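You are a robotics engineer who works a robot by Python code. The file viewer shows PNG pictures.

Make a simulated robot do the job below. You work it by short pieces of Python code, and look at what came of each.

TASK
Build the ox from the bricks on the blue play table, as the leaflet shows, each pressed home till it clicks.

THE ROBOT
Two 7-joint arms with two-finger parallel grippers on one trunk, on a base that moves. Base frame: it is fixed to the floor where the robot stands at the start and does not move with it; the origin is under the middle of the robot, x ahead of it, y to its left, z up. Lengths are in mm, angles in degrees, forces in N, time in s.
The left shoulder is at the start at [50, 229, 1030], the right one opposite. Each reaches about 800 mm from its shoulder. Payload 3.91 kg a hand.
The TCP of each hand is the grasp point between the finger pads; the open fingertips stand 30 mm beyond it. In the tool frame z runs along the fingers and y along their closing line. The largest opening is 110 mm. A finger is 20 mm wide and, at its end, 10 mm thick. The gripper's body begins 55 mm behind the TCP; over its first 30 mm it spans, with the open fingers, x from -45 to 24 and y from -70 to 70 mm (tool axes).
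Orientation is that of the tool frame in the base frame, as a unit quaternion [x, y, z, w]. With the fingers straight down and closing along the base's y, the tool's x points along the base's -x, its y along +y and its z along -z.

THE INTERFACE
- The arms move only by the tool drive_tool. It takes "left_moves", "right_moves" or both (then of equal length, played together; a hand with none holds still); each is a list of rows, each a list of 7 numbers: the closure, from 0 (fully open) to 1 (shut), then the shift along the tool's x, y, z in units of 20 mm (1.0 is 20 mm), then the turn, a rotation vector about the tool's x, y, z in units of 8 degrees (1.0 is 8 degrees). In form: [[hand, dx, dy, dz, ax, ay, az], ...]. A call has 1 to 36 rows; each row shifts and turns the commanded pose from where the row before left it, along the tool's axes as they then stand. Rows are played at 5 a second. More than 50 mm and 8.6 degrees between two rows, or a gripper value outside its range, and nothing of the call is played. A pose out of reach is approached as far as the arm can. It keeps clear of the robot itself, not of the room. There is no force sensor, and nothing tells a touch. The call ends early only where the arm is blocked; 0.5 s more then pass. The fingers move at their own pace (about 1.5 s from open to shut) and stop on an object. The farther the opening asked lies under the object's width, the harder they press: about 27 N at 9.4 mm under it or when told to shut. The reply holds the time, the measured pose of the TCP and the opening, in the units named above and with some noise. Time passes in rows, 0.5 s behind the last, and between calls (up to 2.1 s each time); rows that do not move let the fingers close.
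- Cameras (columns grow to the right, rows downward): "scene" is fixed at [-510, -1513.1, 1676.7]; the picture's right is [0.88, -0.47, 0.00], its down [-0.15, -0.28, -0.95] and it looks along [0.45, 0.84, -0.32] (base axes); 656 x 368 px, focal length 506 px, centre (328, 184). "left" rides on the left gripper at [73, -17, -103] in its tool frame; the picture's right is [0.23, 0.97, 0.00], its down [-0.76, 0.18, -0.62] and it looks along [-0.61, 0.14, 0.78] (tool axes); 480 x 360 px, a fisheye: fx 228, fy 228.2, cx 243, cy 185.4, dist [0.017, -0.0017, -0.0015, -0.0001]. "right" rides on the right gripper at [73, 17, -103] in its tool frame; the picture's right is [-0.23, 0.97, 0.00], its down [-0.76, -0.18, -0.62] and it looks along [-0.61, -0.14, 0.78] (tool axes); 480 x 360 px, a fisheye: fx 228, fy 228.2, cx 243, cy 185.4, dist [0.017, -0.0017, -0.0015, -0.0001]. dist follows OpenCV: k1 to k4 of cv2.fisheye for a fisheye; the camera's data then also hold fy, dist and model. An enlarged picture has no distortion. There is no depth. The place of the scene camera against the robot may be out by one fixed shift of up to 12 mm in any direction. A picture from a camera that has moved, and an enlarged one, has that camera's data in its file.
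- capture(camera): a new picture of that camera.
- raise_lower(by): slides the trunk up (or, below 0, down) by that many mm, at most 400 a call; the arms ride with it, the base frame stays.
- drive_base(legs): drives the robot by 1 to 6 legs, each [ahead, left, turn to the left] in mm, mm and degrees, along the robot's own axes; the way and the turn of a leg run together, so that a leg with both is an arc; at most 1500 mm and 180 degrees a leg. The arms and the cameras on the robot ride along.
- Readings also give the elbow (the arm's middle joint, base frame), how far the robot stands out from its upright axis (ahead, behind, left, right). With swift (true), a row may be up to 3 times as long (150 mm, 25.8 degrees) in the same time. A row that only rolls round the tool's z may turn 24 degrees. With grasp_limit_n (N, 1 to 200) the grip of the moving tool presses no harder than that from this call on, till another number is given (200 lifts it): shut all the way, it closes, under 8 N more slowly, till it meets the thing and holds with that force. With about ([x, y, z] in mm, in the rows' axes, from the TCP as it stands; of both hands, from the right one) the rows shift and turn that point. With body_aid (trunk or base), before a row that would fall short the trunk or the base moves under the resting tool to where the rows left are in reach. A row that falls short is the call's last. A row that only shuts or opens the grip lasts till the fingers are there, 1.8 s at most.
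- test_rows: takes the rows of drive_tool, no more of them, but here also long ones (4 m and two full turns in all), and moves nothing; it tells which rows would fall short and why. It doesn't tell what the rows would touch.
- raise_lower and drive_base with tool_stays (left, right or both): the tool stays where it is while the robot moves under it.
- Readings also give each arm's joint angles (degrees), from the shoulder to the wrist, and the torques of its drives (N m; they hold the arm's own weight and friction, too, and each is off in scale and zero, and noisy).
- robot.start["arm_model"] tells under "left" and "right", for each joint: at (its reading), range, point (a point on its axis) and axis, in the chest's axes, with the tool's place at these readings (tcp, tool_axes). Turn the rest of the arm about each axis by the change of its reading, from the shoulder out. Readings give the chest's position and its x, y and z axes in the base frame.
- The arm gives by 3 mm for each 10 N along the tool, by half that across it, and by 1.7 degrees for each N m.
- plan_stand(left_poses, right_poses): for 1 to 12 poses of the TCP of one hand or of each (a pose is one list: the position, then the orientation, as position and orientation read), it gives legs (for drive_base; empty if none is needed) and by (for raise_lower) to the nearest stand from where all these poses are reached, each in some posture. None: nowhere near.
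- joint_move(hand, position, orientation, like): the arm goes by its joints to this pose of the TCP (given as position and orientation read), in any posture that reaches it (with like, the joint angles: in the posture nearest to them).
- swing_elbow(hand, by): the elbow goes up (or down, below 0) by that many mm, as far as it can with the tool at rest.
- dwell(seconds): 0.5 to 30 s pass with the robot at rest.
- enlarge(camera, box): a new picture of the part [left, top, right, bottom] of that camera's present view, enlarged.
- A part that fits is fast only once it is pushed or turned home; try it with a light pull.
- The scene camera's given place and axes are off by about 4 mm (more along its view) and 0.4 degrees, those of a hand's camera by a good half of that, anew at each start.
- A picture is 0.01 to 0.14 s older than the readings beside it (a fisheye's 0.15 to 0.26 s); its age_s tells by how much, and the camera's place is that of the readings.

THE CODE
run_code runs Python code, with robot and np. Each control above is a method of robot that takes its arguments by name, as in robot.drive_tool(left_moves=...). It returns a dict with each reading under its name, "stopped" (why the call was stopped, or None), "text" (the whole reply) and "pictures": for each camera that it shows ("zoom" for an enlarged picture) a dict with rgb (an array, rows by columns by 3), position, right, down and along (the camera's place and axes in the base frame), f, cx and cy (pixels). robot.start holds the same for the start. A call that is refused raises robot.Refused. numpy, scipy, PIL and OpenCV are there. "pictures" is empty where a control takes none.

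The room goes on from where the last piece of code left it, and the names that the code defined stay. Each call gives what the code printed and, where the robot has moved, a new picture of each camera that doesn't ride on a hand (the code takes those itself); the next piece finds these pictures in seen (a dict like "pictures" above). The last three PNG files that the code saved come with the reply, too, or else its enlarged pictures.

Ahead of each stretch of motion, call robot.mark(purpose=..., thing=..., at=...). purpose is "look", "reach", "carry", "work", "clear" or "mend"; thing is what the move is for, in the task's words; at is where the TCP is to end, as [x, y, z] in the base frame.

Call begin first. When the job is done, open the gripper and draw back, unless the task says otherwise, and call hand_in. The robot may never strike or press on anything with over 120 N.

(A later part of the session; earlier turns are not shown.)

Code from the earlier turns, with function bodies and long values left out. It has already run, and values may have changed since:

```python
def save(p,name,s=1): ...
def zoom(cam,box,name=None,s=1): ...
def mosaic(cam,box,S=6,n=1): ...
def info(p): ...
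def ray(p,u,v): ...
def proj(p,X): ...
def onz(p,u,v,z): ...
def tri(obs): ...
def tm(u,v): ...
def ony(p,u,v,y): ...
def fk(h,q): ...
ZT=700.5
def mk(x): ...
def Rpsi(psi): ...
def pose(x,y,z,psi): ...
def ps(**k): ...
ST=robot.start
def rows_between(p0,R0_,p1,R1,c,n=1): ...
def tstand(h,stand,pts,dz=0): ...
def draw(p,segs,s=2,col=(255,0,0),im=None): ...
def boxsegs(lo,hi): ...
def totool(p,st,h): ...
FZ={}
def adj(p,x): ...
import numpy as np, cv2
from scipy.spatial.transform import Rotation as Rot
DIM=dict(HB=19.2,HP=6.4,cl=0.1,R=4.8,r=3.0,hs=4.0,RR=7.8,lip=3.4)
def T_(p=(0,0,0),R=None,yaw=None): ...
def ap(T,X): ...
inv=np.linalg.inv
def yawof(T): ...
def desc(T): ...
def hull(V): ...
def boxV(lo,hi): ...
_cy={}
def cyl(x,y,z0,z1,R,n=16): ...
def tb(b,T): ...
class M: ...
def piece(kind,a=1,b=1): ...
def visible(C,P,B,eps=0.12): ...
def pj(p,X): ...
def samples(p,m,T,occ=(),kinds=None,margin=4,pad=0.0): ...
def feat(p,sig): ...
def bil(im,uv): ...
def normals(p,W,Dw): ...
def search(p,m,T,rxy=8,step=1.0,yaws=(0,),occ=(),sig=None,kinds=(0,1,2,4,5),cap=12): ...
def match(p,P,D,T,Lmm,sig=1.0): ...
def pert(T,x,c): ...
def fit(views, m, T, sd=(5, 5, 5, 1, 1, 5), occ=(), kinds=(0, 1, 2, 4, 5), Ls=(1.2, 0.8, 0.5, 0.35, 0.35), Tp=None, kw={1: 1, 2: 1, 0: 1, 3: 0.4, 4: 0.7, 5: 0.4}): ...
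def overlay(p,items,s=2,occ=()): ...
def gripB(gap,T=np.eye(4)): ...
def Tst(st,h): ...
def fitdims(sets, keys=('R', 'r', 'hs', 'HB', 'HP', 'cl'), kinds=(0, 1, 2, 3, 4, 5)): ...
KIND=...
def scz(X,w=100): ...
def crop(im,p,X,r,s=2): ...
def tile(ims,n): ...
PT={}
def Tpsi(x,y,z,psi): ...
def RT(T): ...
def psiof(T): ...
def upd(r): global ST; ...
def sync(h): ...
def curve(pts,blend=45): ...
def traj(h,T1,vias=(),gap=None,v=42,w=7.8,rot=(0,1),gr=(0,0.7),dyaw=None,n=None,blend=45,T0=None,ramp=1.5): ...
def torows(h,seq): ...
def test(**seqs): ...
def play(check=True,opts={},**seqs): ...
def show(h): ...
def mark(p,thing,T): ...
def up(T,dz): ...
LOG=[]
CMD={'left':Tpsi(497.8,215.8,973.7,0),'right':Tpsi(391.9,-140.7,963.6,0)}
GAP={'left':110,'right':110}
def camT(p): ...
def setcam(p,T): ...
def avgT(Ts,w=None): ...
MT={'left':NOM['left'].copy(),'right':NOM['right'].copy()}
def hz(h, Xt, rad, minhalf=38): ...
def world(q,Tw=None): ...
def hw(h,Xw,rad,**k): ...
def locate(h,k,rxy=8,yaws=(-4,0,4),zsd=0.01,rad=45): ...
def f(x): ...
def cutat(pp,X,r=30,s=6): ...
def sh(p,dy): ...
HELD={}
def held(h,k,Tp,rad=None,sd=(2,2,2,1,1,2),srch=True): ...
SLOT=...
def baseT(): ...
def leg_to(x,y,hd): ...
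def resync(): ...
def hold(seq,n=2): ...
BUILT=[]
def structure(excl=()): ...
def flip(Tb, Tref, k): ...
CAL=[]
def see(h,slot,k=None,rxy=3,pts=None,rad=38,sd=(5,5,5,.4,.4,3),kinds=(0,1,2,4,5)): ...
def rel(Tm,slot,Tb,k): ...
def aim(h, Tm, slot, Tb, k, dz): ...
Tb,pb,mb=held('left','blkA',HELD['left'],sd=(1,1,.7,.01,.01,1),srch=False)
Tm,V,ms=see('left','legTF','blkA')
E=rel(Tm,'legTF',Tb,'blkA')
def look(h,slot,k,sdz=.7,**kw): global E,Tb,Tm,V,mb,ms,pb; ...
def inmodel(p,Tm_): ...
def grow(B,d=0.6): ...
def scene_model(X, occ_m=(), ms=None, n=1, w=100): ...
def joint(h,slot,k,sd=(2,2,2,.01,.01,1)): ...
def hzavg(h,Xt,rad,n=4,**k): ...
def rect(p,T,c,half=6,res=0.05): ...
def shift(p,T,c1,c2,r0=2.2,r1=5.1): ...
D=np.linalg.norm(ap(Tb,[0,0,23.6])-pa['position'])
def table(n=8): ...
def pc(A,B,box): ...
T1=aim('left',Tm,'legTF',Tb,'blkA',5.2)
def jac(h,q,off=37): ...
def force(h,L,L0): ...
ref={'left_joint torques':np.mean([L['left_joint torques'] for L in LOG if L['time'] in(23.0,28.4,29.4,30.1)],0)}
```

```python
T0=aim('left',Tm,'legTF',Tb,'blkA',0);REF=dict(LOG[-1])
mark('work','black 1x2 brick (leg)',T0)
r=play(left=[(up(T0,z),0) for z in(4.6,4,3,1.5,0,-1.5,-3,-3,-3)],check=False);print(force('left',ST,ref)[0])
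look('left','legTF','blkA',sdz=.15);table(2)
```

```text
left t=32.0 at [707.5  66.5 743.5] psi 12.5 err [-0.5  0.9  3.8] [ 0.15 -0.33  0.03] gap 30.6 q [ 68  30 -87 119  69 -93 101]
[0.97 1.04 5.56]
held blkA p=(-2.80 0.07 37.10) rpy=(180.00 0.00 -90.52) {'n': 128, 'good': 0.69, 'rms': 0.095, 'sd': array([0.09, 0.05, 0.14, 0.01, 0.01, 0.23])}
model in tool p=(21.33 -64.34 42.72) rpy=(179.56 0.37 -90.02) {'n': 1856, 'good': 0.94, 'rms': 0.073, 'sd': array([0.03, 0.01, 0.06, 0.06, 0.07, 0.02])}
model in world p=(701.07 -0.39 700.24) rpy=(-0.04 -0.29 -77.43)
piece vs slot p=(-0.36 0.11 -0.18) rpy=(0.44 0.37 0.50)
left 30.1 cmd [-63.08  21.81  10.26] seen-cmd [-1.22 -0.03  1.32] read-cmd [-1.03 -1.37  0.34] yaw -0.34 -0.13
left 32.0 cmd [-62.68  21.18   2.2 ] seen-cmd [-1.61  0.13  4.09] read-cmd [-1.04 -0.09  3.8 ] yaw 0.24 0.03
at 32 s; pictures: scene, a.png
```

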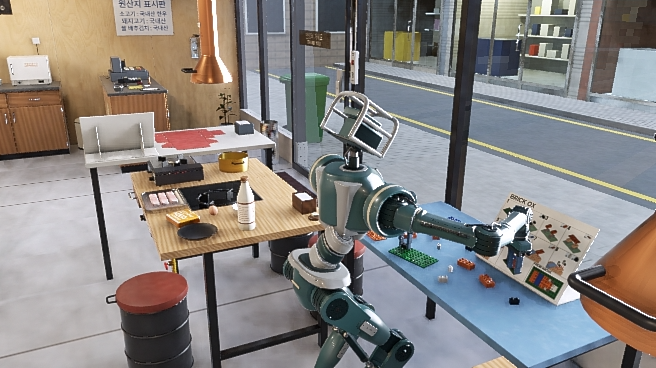

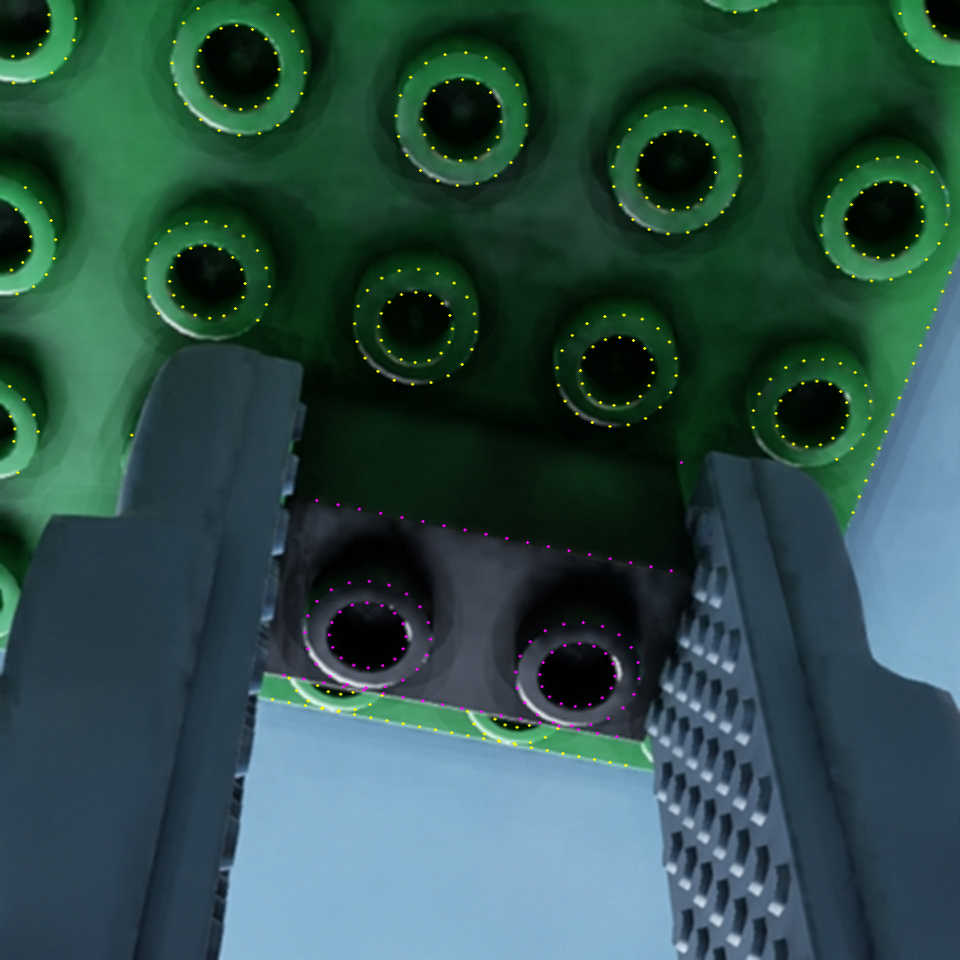

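```python
mark('work','black 1x2 brick (leg)',T0)
r=play(left=[(up(T0,z),0) for z in(-5,-7,-9,-9)],check=False);print(force('left',ST,ref)[0])
look('left','legTF','blkA',sdz=.15);table(2)
```

```text
left t=32.9 at [707.5  66.4 743.2] psi 12.5 err [-0.5  0.8  9.5] [ 0.25 -0.2   0.03] gap 30.6 q [ 67  30 -87 119  69 -93 101]
[-0.53  0.4  15.42]
held blkA p=(-2.88 0.01 37.10) rpy=(180.00 -0.00 -90.41) {'n': 128, 'good': 0.68, 'rms': 0.099, 'sd': array([0.09, 0.05, 0.14, 0.01, 0.01, 0.23])}
model in tool p=(21.34 -64.30 42.29) rpy=(179.49 0.57 -90.03) {'n': 1854, 'good': 0.93, 'rms': 0.074, 'sd': array([0.03, 0.01, 0.06, 0.06, 0.07, 0.02])}
model in world p=(701.01 -0.44 700.23) rpy=(-0.14 -0.37 -77.44)
piece vs slot p=(-0.24 0.20 -0.36) rpy=(0.51 0.57 0.39)
left 32.0 cmd [-62.68  21.18   2.2 ] seen-cmd [-1.61  0.13  4.09] read-cmd [-1.04 -0.09  3.8 ] yaw 0.24 0.03
left 32.9 cmd [-62.68  21.18  -3.8 ] seen-cmd [-1.56  0.13  9.91] read-cmd [-1.02 -0.18  9.5 ] yaw 0.24 0.03
at 33 s; pictures: scene, a.png
```

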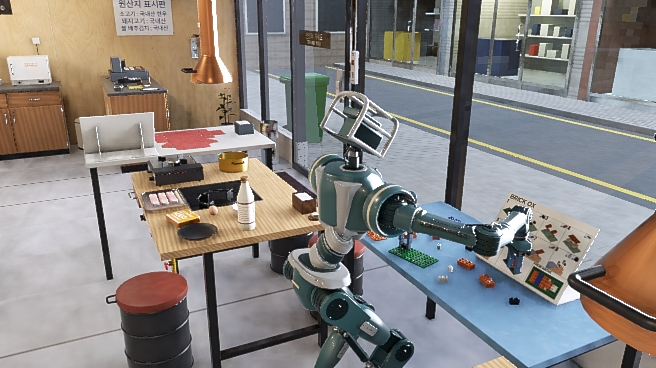

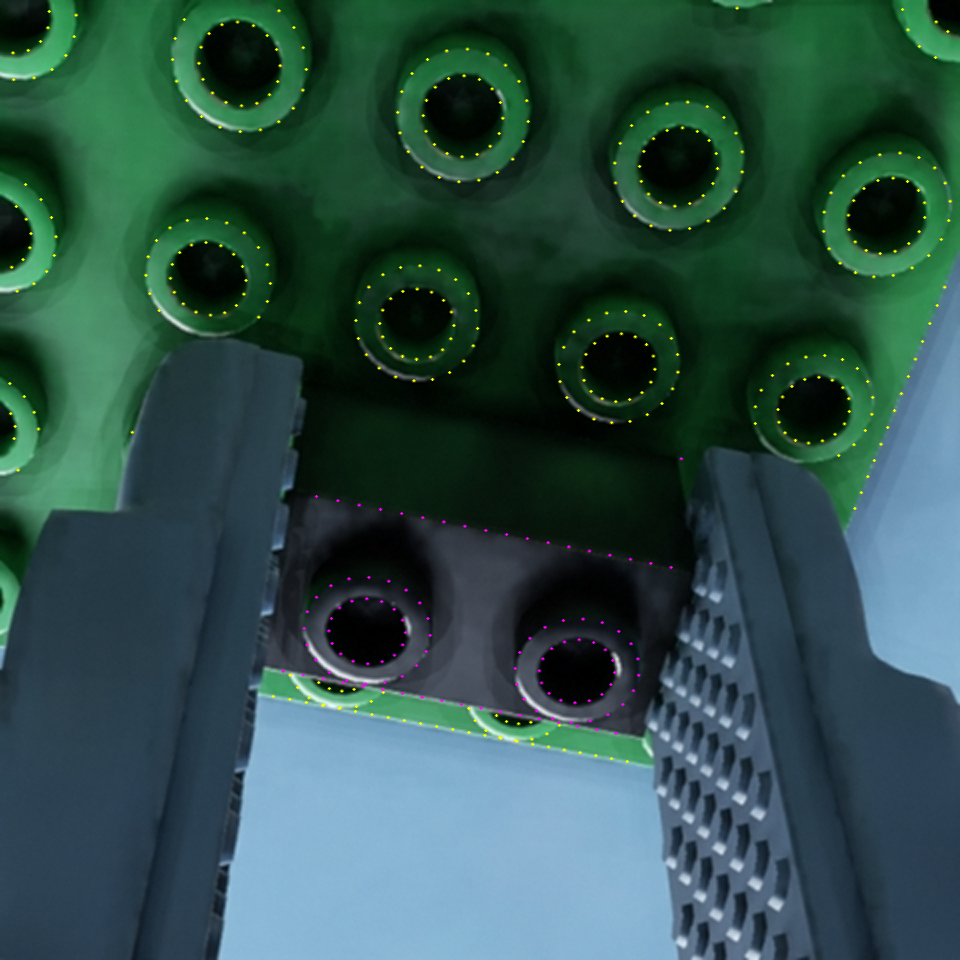

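```python
mark('work','black 1x2 brick (leg)',up(T0,2))
r=play(left=[(up(T0,z),0) for z in(-5,-1,1.5,2,2,2)],check=False);print(force('left',ST,ref)[0])
look('left','legTF','blkA',sdz=.15,sd=(5,5,5,2,2,3));table(2)
```

```text
left t=34.2 at [705.4  65.4 745.6] psi 12.5 err [-2.6 -0.2  0.9] [0.23 0.02 0.03] gap 30.6 q [ 68  30 -86 120  69 -93 101]
[-0.61  0.84 -0.74]
held blkA p=(-2.90 -0.00 37.09) rpy=(-180.00 -0.00 -90.49) {'n': 128, 'good': 0.71, 'rms': 0.098, 'sd': array([0.09, 0.05, 0.14, 0.01, 0.01, 0.23])}
model in tool p=(21.14 -64.25 42.93) rpy=(-179.68 0.35 -90.08) {'n': 1739, 'good': 0.94, 'rms': 0.073, 'sd': array([0.03, 0.01, 0.06, 0.06, 0.07, 0.02])}
model in world p=(699.17 -0.61 701.51) rpy=(0.40 -0.07 -77.44)
piece vs slot p=(-0.18 0.16 -0.30) rpy=(-0.32 0.35 0.41)
left 32.9 cmd [-62.68  21.18  -3.8 ] seen-cmd [-1.56  0.13  9.91] read-cmd [-1.02 -0.18  9.5 ] yaw 0.24 0.03
left 34.2 cmd [-62.68  21.18   7.2 ] seen-cmd [-1.51  0.07 -1.  ] read-cmd [-0.52 -2.59  0.9 ] yaw 0.19 0.03
at 34 s; pictures: scene, a.png
```

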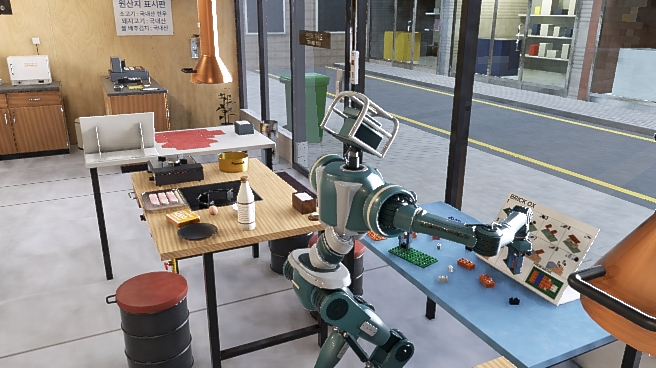

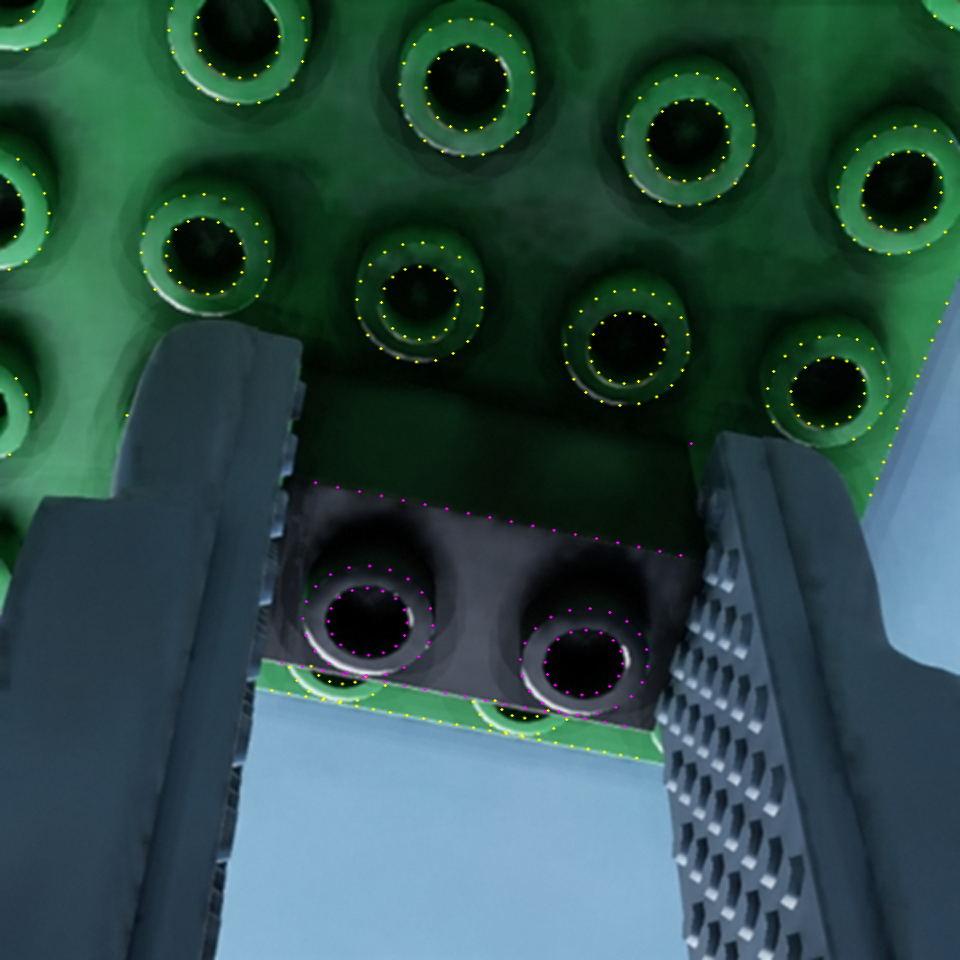

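```python
GAM=[0.5]
def feat(p,sig):
    c=p.setdefault('_c',{});key=(sig,GAM[0])
    if key not in c:
        x=p['rgb'].astype(np.float32)/255
        g=(x+0.01)**GAM[0]*255*(1 if GAM[0]<=0.5 else 1.3*GAM[0]**1.5)
        g=cv2.GaussianBlur(g,(0,0),sig);gx=cv2.Sobel(g,-1,1,0)/8;gy=cv2.Sobel(g,-1,0,1)/8
        c[key]=(g,np.stack([(gx*gx).sum(2),(gx*gy).sum(2),(gy*gy).sum(2)],-1))
    return c[key]
pa2=hzavg('left',ap(Tb,[0,0,14]),20);occ=grow(mb.tr(Tb).B)
for g in (0.5,1.0,1.5):
    GAM[0]=g
    Tm2,q=fit(V,ms,Tm,sd=(5,5,5,2,2,3),occ=occ,Ls=(.5,.35,.35));print(g,desc(Tm2),q['rms'],fitdims([(V,('plate',12,6),Tm2,occ)],keys=('R','r','hs','cl')))
    for kinds in ((0,1,2,4,5),(1,2),(0,)):
        T3,q=fit([pa2],mb,Tb,sd=(5,5,5,.01,.01,5),kinds=kinds);print('  ',kinds,desc(inv(Tm2@SLOT['legTF'])@T3),q['rms'])
GAM[0]=0.5
s1=shift(pa2,Tb,(-8,0,23.6),(8,0,23.6));print(s1,-s1[0]/16*D)
save((255*(pa2['rgb']/255.)**.45).astype(np.uint8),'a.png',2)
```

```text
0.5 p=(21.14 -64.25 42.93) rpy=(-179.68 0.35 -90.08) 0.073 {'R': (np.float64(4.65), np.float64(0.01)), 'r': (np.float64(2.88), np.float64(0.01)), 'hs': (np.float64(4.5), np.float64(0.05)), 'cl': (np.float64(0.22), np.float64(0.03))}
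   (0, 1, 2, 4, 5) p=(-0.18 0.21 -0.50) rpy=(-0.32 0.35 0.36) 0.101
   (1, 2) p=(-0.03 -0.49 0.54) rpy=(-0.32 0.35 0.32) 0.096
   (0,) p=(-0.19 0.68 -1.30) rpy=(-0.32 0.35 0.42) 0.074
1.0 p=(21.15 -64.25 42.91) rpy=(-179.71 0.34 -90.08) 0.085 {'R': (np.float64(4.64), np.float64(0.01)), 'r': (np.float64(2.91), np.float64(0.01)), 'hs': (np.float64(4.57), np.float64(0.06)), 'cl': (np.float64(0.19), np.float64(0.04))}
   (0, 1, 2, 4, 5) p=(-0.21 0.34 -0.70) rpy=(-0.28 0.34 0.33) 0.109
   (1, 2) p=(-0.01 -0.68 0.82) rpy=(-0.28 0.34 0.20) 0.106
   (0,) p=(-0.20 0.91 -1.66) rpy=(-0.28 0.34 0.39) 0.061
1.5 p=(21.16 -64.25 42.90) rpy=(-179.75 0.33 -90.08) 0.095 {'R': (np.float64(4.62), np.float64(0.01)), 'r': (np.float64(2.94), np.float64(0.01)), 'hs': (np.float64(4.62), np.float64(0.06)), 'cl': (np.float64(0.15), np.float64(0.04))}
   (0, 1, 2, 4, 5) p=(-0.21 0.37 -0.76) rpy=(-0.25 0.33 0.24) 0.11
   (1, 2) p=(0.01 -0.82 1.00) rpy=(-0.25 0.33 0.11) 0.103
   (0,) p=(-0.20 1.00 -1.78) rpy=(-0.25 0.33 0.43) 0.065
[ 0.   -0.05] -0.021537092543876032
at 34 s; pictures: a.png
```

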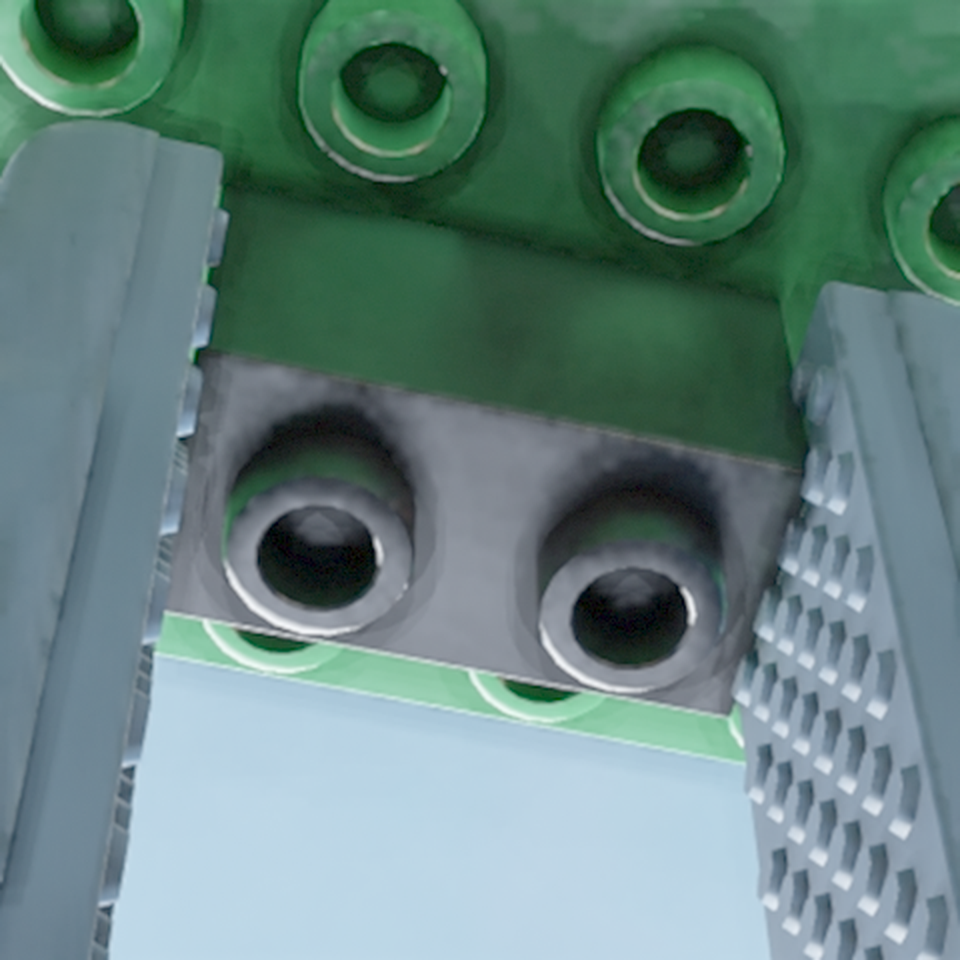

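```python
DIM.update(r=2.9,hs=4.5,cl=0.23);_cy.clear()
def recal(h,cs):
    # level the mount: the plate lies flat; turn the camera about the fingertip point
    zs=[(RT(c['Tw']).inv().apply([0,0,1]),(MT[h]@c['Tcm'])[:3,2]) for c in cs if c['h']==h]
    rv=np.mean([np.cross(b,a) for a,b in zs],0);print('mount tilt',np.degrees(rv))
    A=pert(np.eye(4),np.r_[0,0,0,np.degrees(rv)],np.array([0,0,30.]));MT[h]=A@MT[h]
recal('left',CAL[:-1])
BUILT.append(('blkA','legTF'))
TG=T_((700.3,-0.6,ZT),yaw=-77.4)
mark('clear','black 1x2 brick (leg)',up(T0,0))
r=play(left=[(up(T0,0),0),(up(T0,-1),0),(up(T0,-1),44)],check=False)
def graspT(k,psi_near,along,z,off=(0,0)):
    T=PT[k];y=yawof(T)+(90 if along else 0);psi=y+180*round((psi_near-y)/180)
    if len(KIND[k])==1: psi=psi_near
    G=Tpsi(T[0,3],T[1,3],z,psi);return G@T_((-off[0],-off[1],0))
G=graspT('blkB',0,True,ZT+38);Hh=up(G,36);print(psiof(G))
mark('reach','black 1x2 brick (leg)',G)
c=CMD['left'][:3,3]
r=play(left=hold(traj('left',Hh,vias=[c+[0,0,55],Hh[:3,3]+[-10,-8,30]],gap=54,rot=(.15,.9),gr=(.15,.6),blend=30),2))
T,p,m=locate('left','blkB',rxy=8,rad=30,yaws=(-4,0,4));PT['blkB']=T
T2,q=fit([p],m,T,sd=(5,5,5,.01,.01,5));print(desc(T2),q)
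save(overlay(p,[(m,T)]),'a.png')
```

```text
mount tilt [-0.34 -0.02  0.  ]
left t=35.3 at [705.7  66.7 741.5] psi 12.5 err [-2.3  1.1 -0.2] [0.23 0.02 0.03] gap 44.6 q [ 67  30 -87 119  69 -93 101]
-6.456709854437122
left t=37.6 at [915.4 220.  775.8] psi -6.5 err [-0.4  0.7  1.3] [ 0.11 -0.12 -0.08] gap 53.7 q [ 76  37 -81  79  79 -89  34]
left blkB p=(913.22 217.89 700.50) rpy=(0.00 0.00 85.69) 0.55 0.82 0.092
p=(913.87 217.95 699.13) rpy=(0.00 0.00 85.80) {'n': 174, 'good': 0.82, 'rms': 0.083, 'sd': array([0.18, 0.04, 0.38, 0.01, 0.01, 0.23])}
at 38 s; pictures: scene, a.png
```

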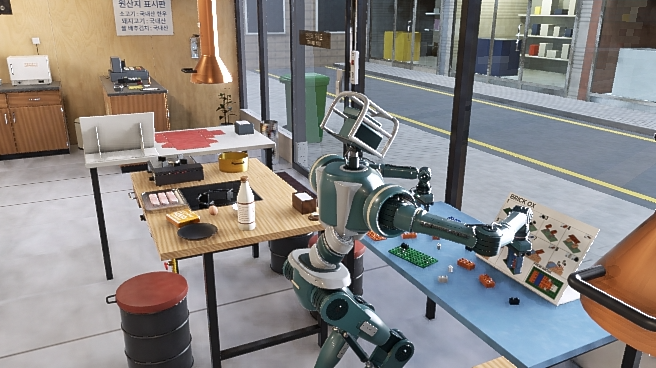

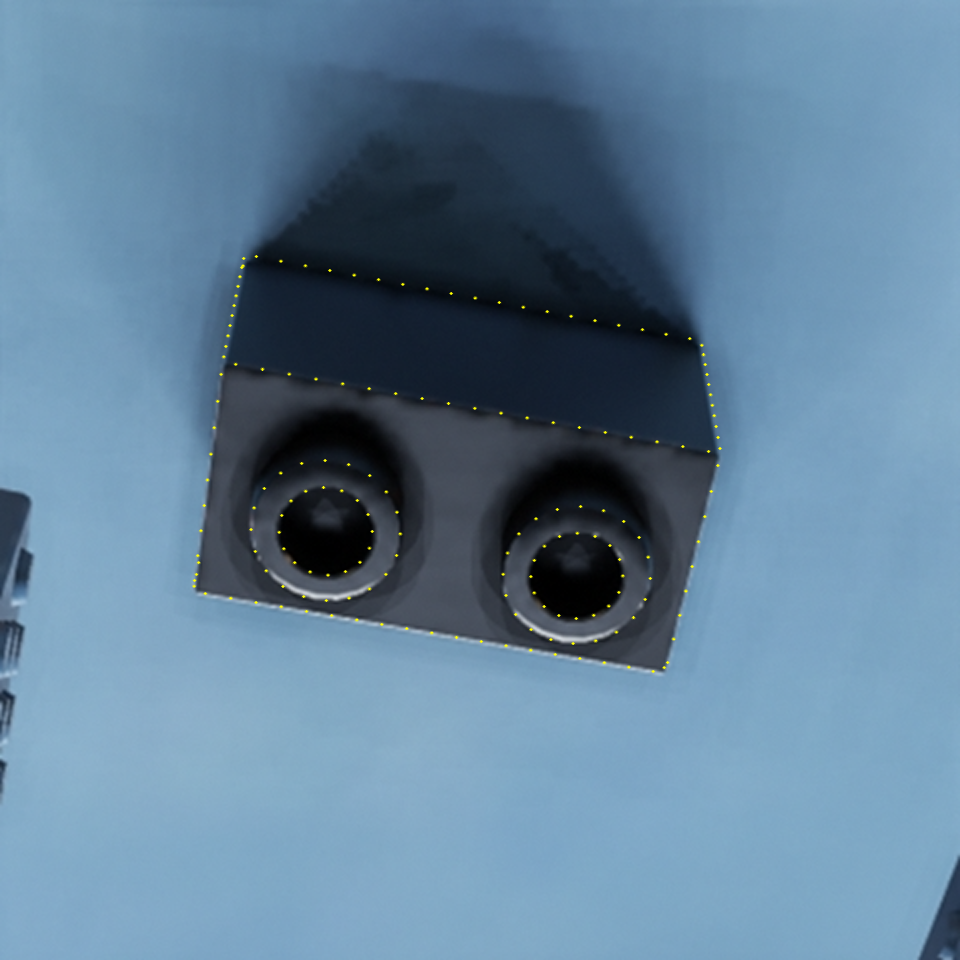

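```python
def grab(h,k,G,Tw,thing,gap=None,v=16):
    T1=CMD[h]@inv(Tw)@G;T1=Tpsi(*T1[:3,3],psiof(T1));mark('reach',thing,T1)
    dz=CMD[h][2,3]-T1[2,3]
    s=traj(h,T1,vias=[T1[:3,3]+[0,0,dz*.7]],rot=(0,.5),v=v,blend=10,gap=gap,gr=(0,.4))
    r=play(**{h:s+[(T1,s[-1][1]),(T1,0)]})
    P=inv(G)@PT[k];P[1,3]=0
    if len(KIND[k])>1: P=T_(P[:3,3],Rot.from_euler('xyz',[180,0,90*round(yawof(P)/90)],degrees=True))
    else: P=T_(P[:3,3],Rot.from_euler('xyz',[180,0,0],degrees=True))
    HELD[h]=P;return P
def tdepth(p,m,T):
    # depth along the view ray from the spacing of the studs
    S=np.array(m.studs);ok=[]
    for s in S:
        ring=s+5.0*np.c_[np.cos(np.arange(12)*np.pi/6),np.sin(np.arange(12)*np.pi/6),np.zeros(12)];W=ap(T,ring);uv=pj(p,W)
        ok.append(visible(p['position'],W,p['occ']).all() and uv.min()>6 and uv.max()<474)
    S=S[ok];out=[];w=[]
    for i in range(len(S)):
        for j in range(i):
            d=S[i,:2]-S[j,:2];L=np.linalg.norm(d);s=shift(p,T,S[j],S[i]);out.append(-(s@d)/L**2);w.append(L**2)
    if not out: return None
    C=ap(T,S.mean(0))-p['position'];e=np.average(out,weights=w)
    return e*C,len(S)
def held2(h,k,n=3,tilt=.01,rad=None):
    global Tb,pb,mb
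    mb=piece(*KIND[k]);ext=np.abs(mb.P[:,:2]).max();T=HELD[h];rnd=len(KIND[k])==1
    pb=hzavg(h,ap(T,[0,0,mb.H*.8]),rad or ext+5,n=n)
    T,s=search(pb,mb,T,rxy=3,step=.4,yaws=(0,) if rnd else (-1.5,-.75,0,.75,1.5))
    for it in range(2): T,q=fit([pb],mb,T,sd=(3,3,3,tilt,tilt,.01 if rnd else 2))
    print('held (edges)',desc(T),q);Tb=T
    if len(mb.studs)>1 and len(mb.studs)<=8:
        d=tdepth(pb,mb,T)
        if d is not None:
            T2=T.copy();T2[:3,3]+=d[0];print('held (studs %d)'%d[1],desc(T2));Tb=T.copy();Tb[:3,3]+=0.5*d[0]
    HELD[h]=Tb;save(overlay(pb,[(mb,Tb)]),'a.png');return Tb
G=graspT('blkB',0,True,ZT+38)
grab('left','blkB',G,p['Tw'],'black 1x2 brick (leg)');held2('left','blkB');print(pb['Tw'][2,3]-ZT)
```

```text
left t=39.4 at [912.5 214.2 736.4] psi -4.2 err [-1.5 -1.9 -0.6] [-0.   -0.11 -0.01] gap 30.8 q [ 73  36 -81  77  77 -85  37]
held (edges) p=(-1.05 -0.09 38.49) rpy=(-180.00 -0.00 89.88) {'n': 127, 'good': 0.9, 'rms': 0.087, 'sd': array([0.23, 0.07, 0.37, 0.01, 0.01, 0.23])}
held (studs 2) p=(-1.00 -0.10 38.42) rpy=(-180.00 -0.00 89.88)
Traceback (most recent call last):
  File "code56", line 37, in <module>
    grab('left','blkB',G,p['Tw'],'black 1x2 brick (leg)');held2('left','blkB');print(pb['Tw'][2,3]-ZT)
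                                                          ~~~~~^^^^^^^^^^^^^^^
  File "code56", line 35, in held2
    HELD[h]=Tb;save(overlay(pb,[(mb,Tb)]),'a.png');return Tb
               ~~~~^^^^^^^^^^^^^^^^^^^^^^^^^^^^^^^
  File "code1", line 5, in save
    im=Image.fromarray(p['rgb'] if isinstance(p,dict) else p)
TypeError: Cannot handle this data type: (1, 1, 3), <f8
at 39 s; pictures: scene, 327_zoom.png, 328_zoom.png, 329_zoom.png
```

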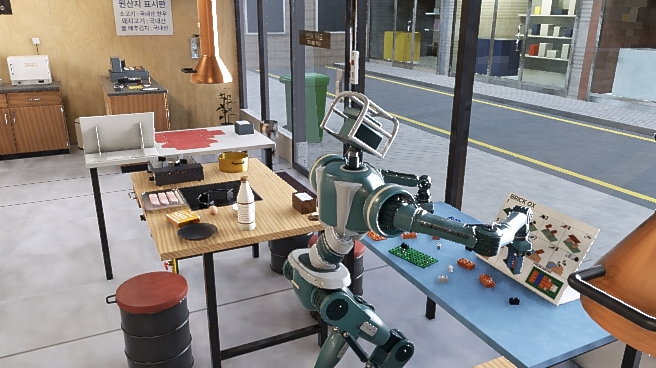

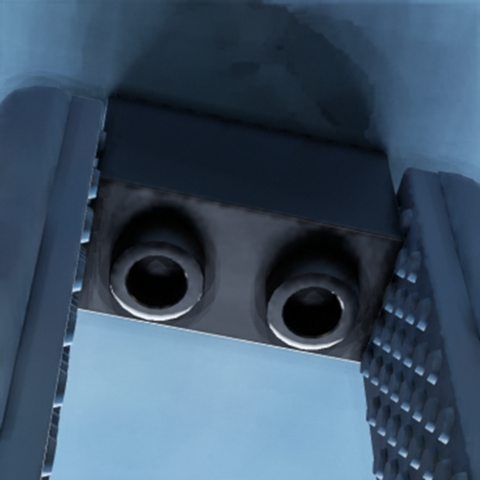

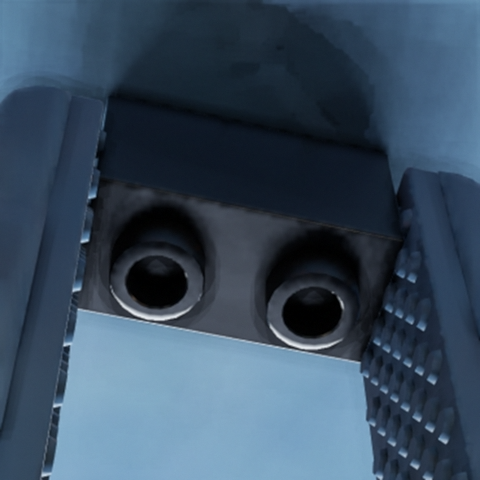

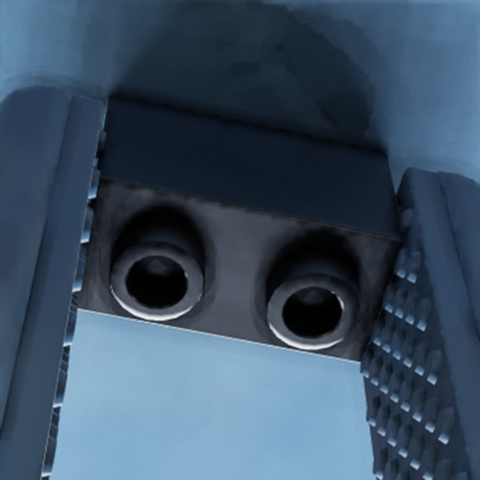

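```python
def hzavg(h,Xt,rad,n=4,**k):
    p=hz(h,Xt,rad,**k)
    p['rgb']=np.round(np.mean([p['rgb']]+[hz(h,Xt,rad,**k)['rgb'] for _ in range(n-1)],0)).astype(np.uint8);return p
def alongray(h,T,dz):
    d=ap(T,[0,0,15])-MT[h][:3,3];T=T.copy();T[:3,3]+=d*dz/d[2];return T
HELD['left']=alongray('left',HELD['left'],-0.35)
def slotT(h,slot,k,psi_near,dz):
    Ts=TG@SLOT[slot]@T_((0,0,dz));Tb=flip(HELD[h],inv(Tpsi(0,0,0,psi_near))@Ts,k)
    T=Ts@inv(Tb);return Tpsi(*T[:3,3],psiof(T))
def carry(h,slot,k,psi_near,thing,dz=22,lift=60,over=28,extra=(),other=None,rot=(.12,.85),dyaw=None):
    T1=slotT(h,slot,k,psi_near,dz);c=CMD[h][:3,3];mark('carry',thing,up(T1,-dz))
    s=hold(traj(h,T1,vias=[c+[0,0,lift],*extra,T1[:3,3]+[0,0,over]],rot=rot,blend=28,dyaw=dyaw),2)
    return play(**{h:s},**(other(len(s)) if other else {}))
def look(h,slot,k,sdz=.1,**kw):
    global Tm,V,ms,Tb,pb,mb,E
    rnd=len(KIND[k])==1;mb=piece(*KIND[k]);ext=np.abs(mb.P[:,:2]).max()
    pb=hz(h,ap(HELD[h],[0,0,mb.H*.8]),ext+5)
    Tb,q=fit([pb],mb,HELD[h],sd=(1,1,sdz,.01,.01,.01 if rnd else 1));print('held',desc(Tb),q['good'],q['rms'])
    Tm,V,ms=see(h,slot,k,**kw);E=rel(Tm,slot,Tb,k)
    save(overlay(V[0],[(ms,Tm),(mb,Tb)],s=1.5),'a.png')
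def lower(h,slot,k,thing,dz=6.6):
    T1=aim(h,Tm,slot,Tb,k,dz);d=CMD[h][2,3]-T1[2,3];mark('carry',thing,up(T1,-dz))
    play(**{h:[(up(T1,d*f),GAP[h]) for f in(.72,.4,.15,0,0,0)]},check=False)
carry('left','legTN','blkB',13,'black 1x2 brick (leg)')
look('left','legTN','blkB',rxy=5)
if np.abs(E[:2,3]).max()<5:
    lower('left','legTN','blkB','black 1x2 brick (leg)');look('left','legTN','blkB')
table(3)
```

```text
left t=42.3 at [660.2  58.1 765.9] psi 12.5 err [-1.9  1.5 -1.1] [0.32 0.27 0.03] gap 30.8 q [ 68  28 -86 128  71 -97 111]
held p=(-1.03 -0.11 38.10) rpy=(-180.00 -0.00 89.86) 0.79 0.109
model in tool p=(-25.64 -65.26 67.11) rpy=(-179.87 0.40 -90.02) {'n': 1541, 'good': 0.93, 'rms': 0.068, 'sd': array([0.04, 0.02, 0.06, 0.05, 0.06, 0.02])}
model in world p=(699.21 -0.28 699.13) rpy=(0.01 -0.02 -77.48)
piece vs slot p=(-0.96 -0.51 23.13) rpy=(-0.13 0.40 0.11)
left t=43.5 at [660.9  54.5 750. ] psi 12.5 err [-1.9 -1.2 -0.5] [0.32 0.26 0.15] gap 30.8 q [ 67  28 -88 127  68 -95 110]
held p=(-0.98 -0.12 38.10) rpy=(-180.00 -0.00 89.76) 0.81 0.111
model in tool p=(-25.07 -64.09 50.28) rpy=(-179.99 0.34 -90.04) {'n': 1171, 'good': 0.89, 'rms': 0.074, 'sd': array([0.05, 0.02, 0.07, 0.06, 0.08, 0.03])}
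model in world p=(698.82 -1.34 699.39) rpy=(-0.08 0.02 -77.48)
piece vs slot p=(0.08 -0.04 6.15) rpy=(-0.01 0.34 0.21)
left 34.2 cmd [-62.93  21.99   7.2 ] seen-cmd [-1.22 -0.73 -1.  ] read-cmd [-0.52 -2.59  0.9 ] yaw 0.04 0.03
left 42.3 cmd [-64.15 -24.83  29.5 ] seen-cmd [-0.91 -0.72  1.12] read-cmd [-2.12 -1.63 -1.1 ] yaw 0.09 0.04
left 43.5 cmd [-63.07 -24.28  12.98] seen-cmd [-0.95 -0.75  0.68] read-cmd [ 0.47 -2.28 -0.48] yaw 0.19 0.15
at 44 s; pictures: scene, a.png
```

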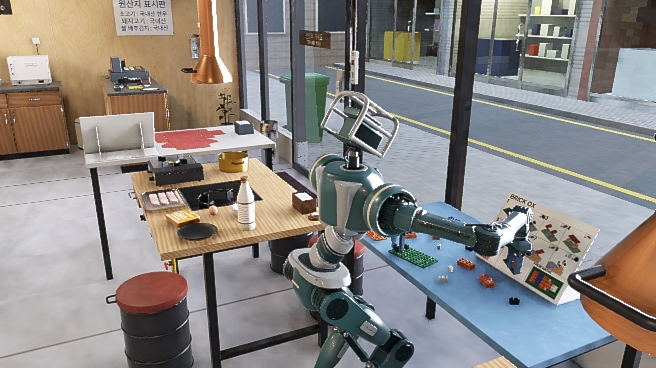

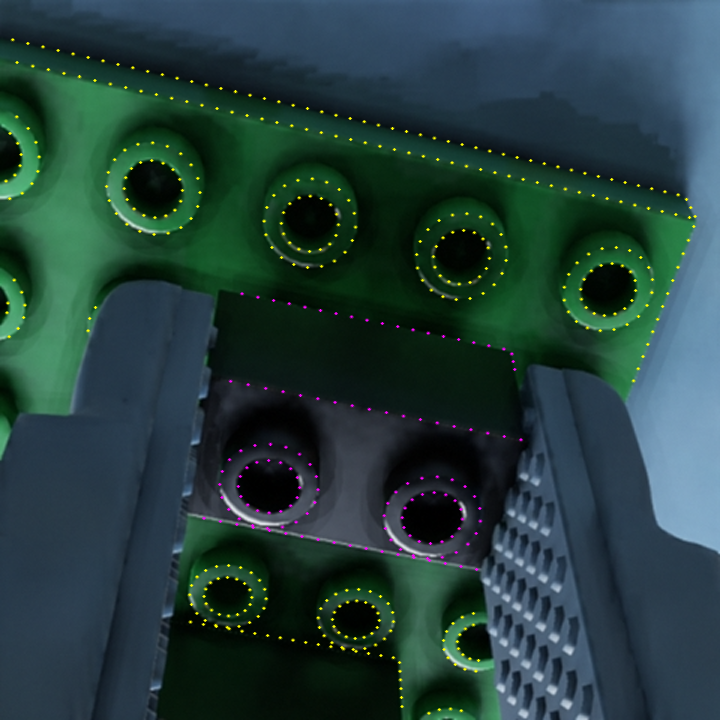

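```python
def press(h,slot,k,thing,over=9,pull=1.8):
    global T0,REF
    T0=aim(h,Tm,slot,Tb,k,0);REF=dict(LOG[-1]);mark('work',thing,T0);z0=CMD[h][2,3]-T0[2,3]
    zs=[z for z in(5.2,4.2,3,1.5) if z<z0-.3]+list(np.linspace(-.5,-over,max(3,int(over/2.4))))
    play(**{h:[(up(T0,z),GAP[h]) for z in zs]},check=False);print('force',force(h,ST,REF)[0])
    if pull is not None: pullup(h,pull,over)
def pullup(h,pull=1.8,over=9):
    play(**{h:[(up(T0,z),GAP[h]) for z in(-over*.55,-1,pull*.7,pull)]},check=False)
press('left','legTN','blkB','black 1x2 brick (leg)')
look('left','legTN','blkB',sdz=.3,sd=(5,5,5,2,2,3))
```

```text
left t=45.1 at [660.7  54.9 745.1] psi 11.9 err [-2.2 -0.8  9.8] [ 0.14 -0.22 -0.23] gap 30.8 q [ 66  28 -90 126  67 -94 110]
force [-1.59  4.42 20.57]
left t=46.2 at [662.4  56.1 743.9] psi 11.9 err [-0.5  0.4 -2.2] [ 0.44  0.16 -0.23] gap 30.8 q [ 67  28 -89 126  68 -94 110]
held p=(-0.88 -0.13 38.05) rpy=(-180.00 -0.00 89.56) 0.79 0.098
model in tool p=(-25.24 -63.98 43.97) rpy=(-179.92 0.23 -90.51) {'n': 1222, 'good': 0.91, 'rms': 0.075, 'sd': array([0.05, 0.02, 0.06, 0.06, 0.08, 0.03])}
model in world p=(700.61 -0.76 699.62) rpy=(0.03 0.20 -77.56)
piece vs slot p=(-0.04 0.21 -0.19) rpy=(-0.08 0.23 -0.07)
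at 46 s; pictures: scene, a.png
```

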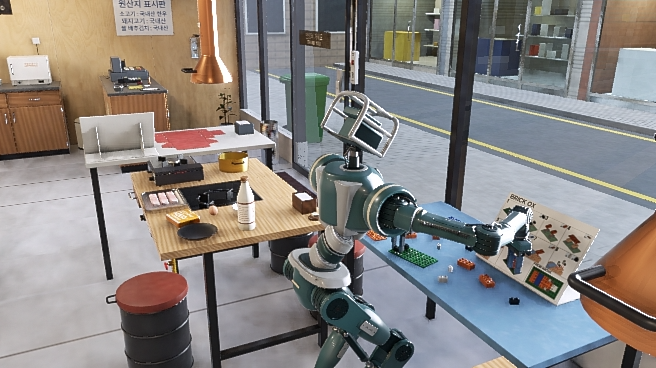

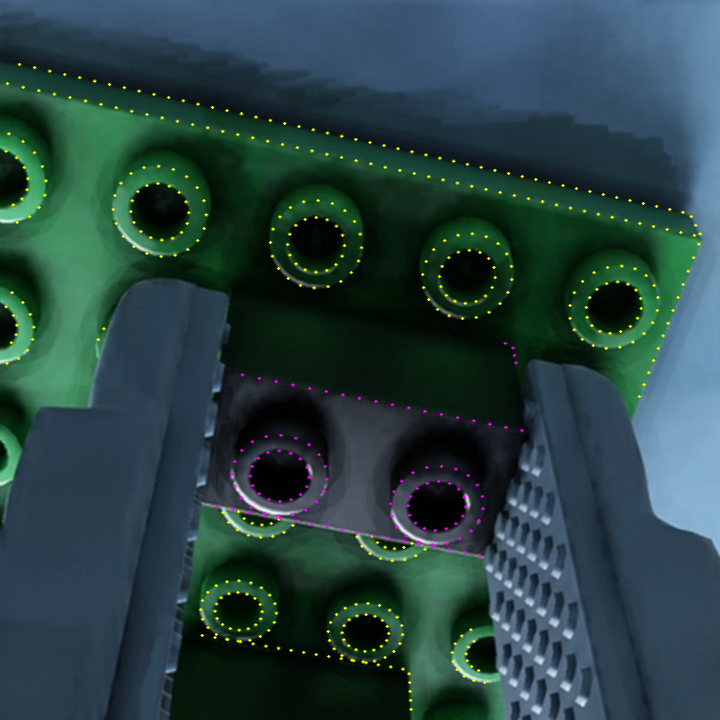

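```python
BUILT.append(('blkB','legTN'))
FR1=hz('right',(0,0,25),34);F0=[setcam(q,MT['right']) for q in FZ['right']]
ims=[cutat(F0[0],(10,-56,30)),cutat(F0[0],(-10,-56,30)),cutat(F0[1],(10,55,30)),cutat(FR1,(10,-21,30)),cutat(FR1,(-10,-21,30)),cutat(FR1,(10,20,30))]
save(tile(ims,3),'a.png');print(FR1['gap'])
```

```text
311 44 963.2
364 141 963.2
68 77 926.5
57 172 993.6
97 279 993.6
329 114 993.6
40.2
at 46 s; pictures: a.png
```

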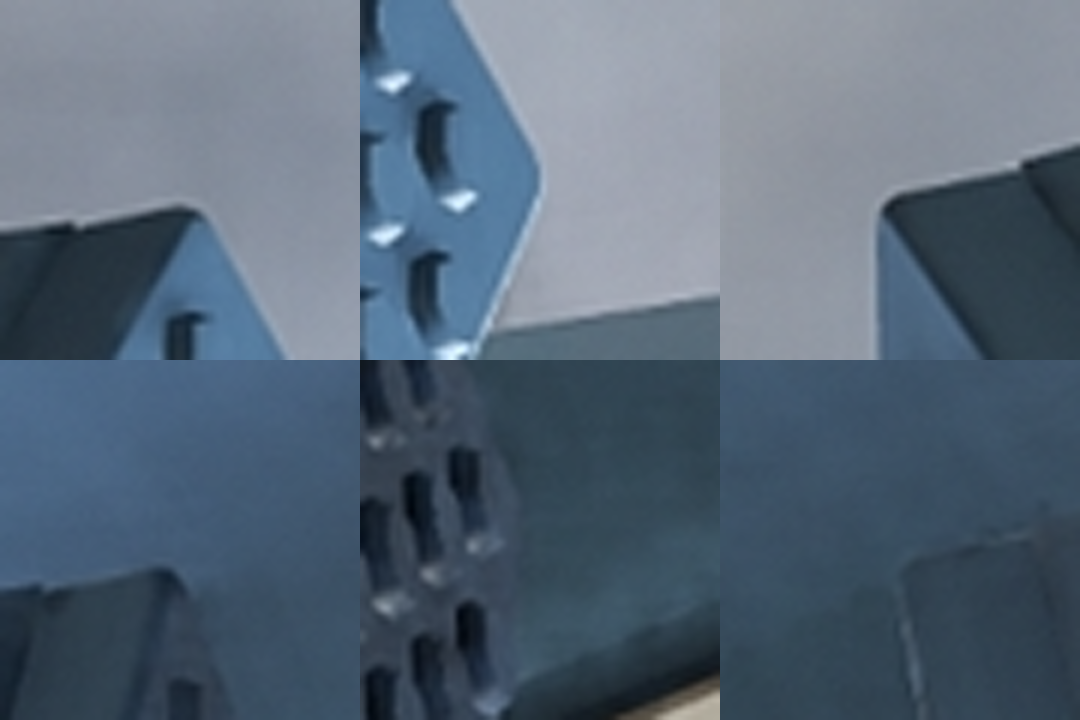

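```python
d=(109.9-40.2)/2
A=[tri([(F0[0],311+196/6,44+210/6),(sh(FR1,-d),57+171/6,172+(570-360)/6)]),tri([(F0[0],364+(545-360)/6,141+182/6),(sh(FR1,-d),97+(522-360)/6,279+(505-360)/6)]),tri([(F0[1],68+(884-720)/6,77+203/6),(sh(FR1,d),329+(901-720)/6,114+(568-360)/6)])]
print(A)
c=np.array([(A[0][0][0]+A[1][0][0])/2,(A[0][0][1]+A[2][0][1])/2,np.mean([a[0][2] for a in A])-29.8]);print(c);MT['right'][:3,3]-=c
def release(h,gap,thing,z=-0.5):
    mark('clear',thing,up(T0,z));play(**{h:[(up(T0,z),GAP[h]),(up(T0,z),gap)]},check=False)
def leave(h,Hh,gap,lift=60,over=30,extra=(),rot=(.15,.9),n=None,dyaw=None,gr=(.2,.7)):
    c=CMD[h][:3,3];d=Hh[:3,3]-c;d[2]=0;d/=np.linalg.norm(d)
    return traj(h,Hh,vias=[c+[0,0,lift],*extra,Hh[:3,3]-12*d+[0,0,over]],gap=gap,rot=rot,gr=gr,blend=30,n=n,dyaw=dyaw)
release('left',44,'black 1x2 brick (leg)')
PT['p48'][2,3]=ZT
GL=graspT('p48',-90,False,ZT+31.5);HL=up(GL,50);GR=graspT('blkC',-80,False,ZT+38);HR=up(GR,36);print(psiof(GL),psiof(GR))
sl=leave('left',HL,90,lift=70);sr=leave('right',HR,40,lift=25,over=40,extra=[(868,-140,835)],n=len(sl))
print(len(sl),len(sr));mark('reach','black 1x2 brick (leg)',GR)
r=play(left=hold(sl),right=hold(sr))
T,p,m=locate('right','blkC',rxy=8,rad=30,yaws=(-4,0,4));PT['blkC']=T
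T2,q=fit([p],m,T,sd=(5,5,5,.01,.01,5));print(desc(T2),q)
save(overlay(p,[(m,T)],s=1.5),'a.png')
```

```text
[(array([  8.55, -56.81,  31.41]), [0.07145150425822909, 0.0714515042582181]), (array([-10.11, -56.54,  31.3 ]), [0.5028904788771906, 0.5028904788771986]), (array([ 9.02, 54.77, 30.87]), [0.053903838562626705, 0.05390383856262927])]
[-0.78 -1.02  1.39]
left t=47.1 at [662.3  55.9 743.5] psi 11.9 err [-0.6  0.2 -0.3] [ 0.46  0.05 -0.23] gap 43.6 q [ 66  28 -90 126  67 -94 110]
-94.08803557865593 -80.5297362612776
17 17
left t=51.6 at [673.8 255.2 781.4] psi -94.0 err [-0.2  0.6 -0.6] [ 0.07 -0.25  0.12] gap 89.7 q [ 70  72 -84 137  76 -86 -29]
right t=51.6 at [953.9 -64.  773.5] psi -80.3 err [ 1.  -1.2 -1. ] [0.   0.   0.18] gap 40.2 q [  79    9  -82   54 -102   88  -55]
right blkC p=(953.38 -62.11 700.50) rpy=(-0.00 0.00 -80.36) 0.5 0.62 0.12
p=(953.20 -63.30 698.13) rpy=(-0.00 -0.00 -80.62) {'n': 190, 'good': 0.89, 'rms': 0.098, 'sd': array([0.04, 0.21, 0.43, 0.01, 0.01, 0.18])}
at 52 s; pictures: scene, a.png
```

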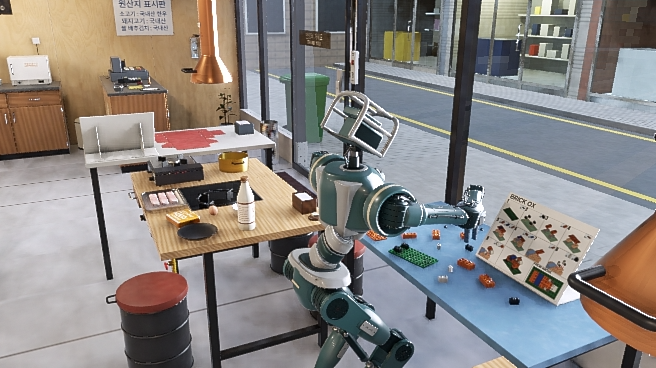

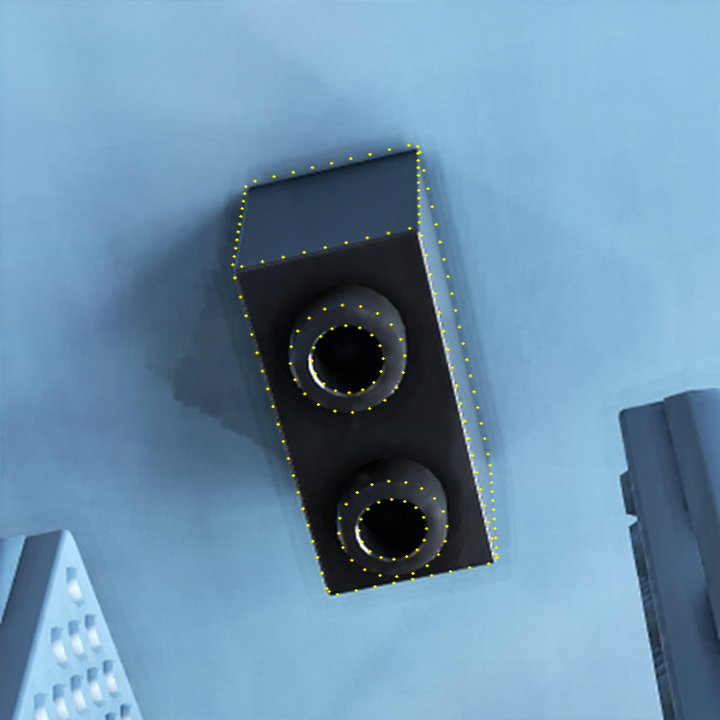

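```python
ZT=700.0;TG=T_((699.8,-0.8,ZT),yaw=-77.5)
PT['blkC']=avgT([T,T2],[1,2]);G=graspT('blkC',-80,False,PT['blkC'][2,3]+38)
grab('right','blkC',G,p['Tw'],'black 1x2 brick (leg)');held2('right','blkC');print(pb['Tw'][2,3]-ZT)
```

```text
right t=53.4 at [952.5 -63.3 738.6] psi -80.9 err [-0.4 -1.3  0.4] [ 0.   0.  -0.2] gap 14.6 q [  76    8  -84   51 -104   85  -56]
held (edges) p=(-0.05 -0.14 39.92) rpy=(180.00 0.00 179.93) {'n': 125, 'good': 0.88, 'rms': 0.085, 'sd': array([0.2 , 0.07, 0.32, 0.01, 0.01, 0.2 ])}
38.10753487574016
at 53 s; pictures: scene, a.png
```

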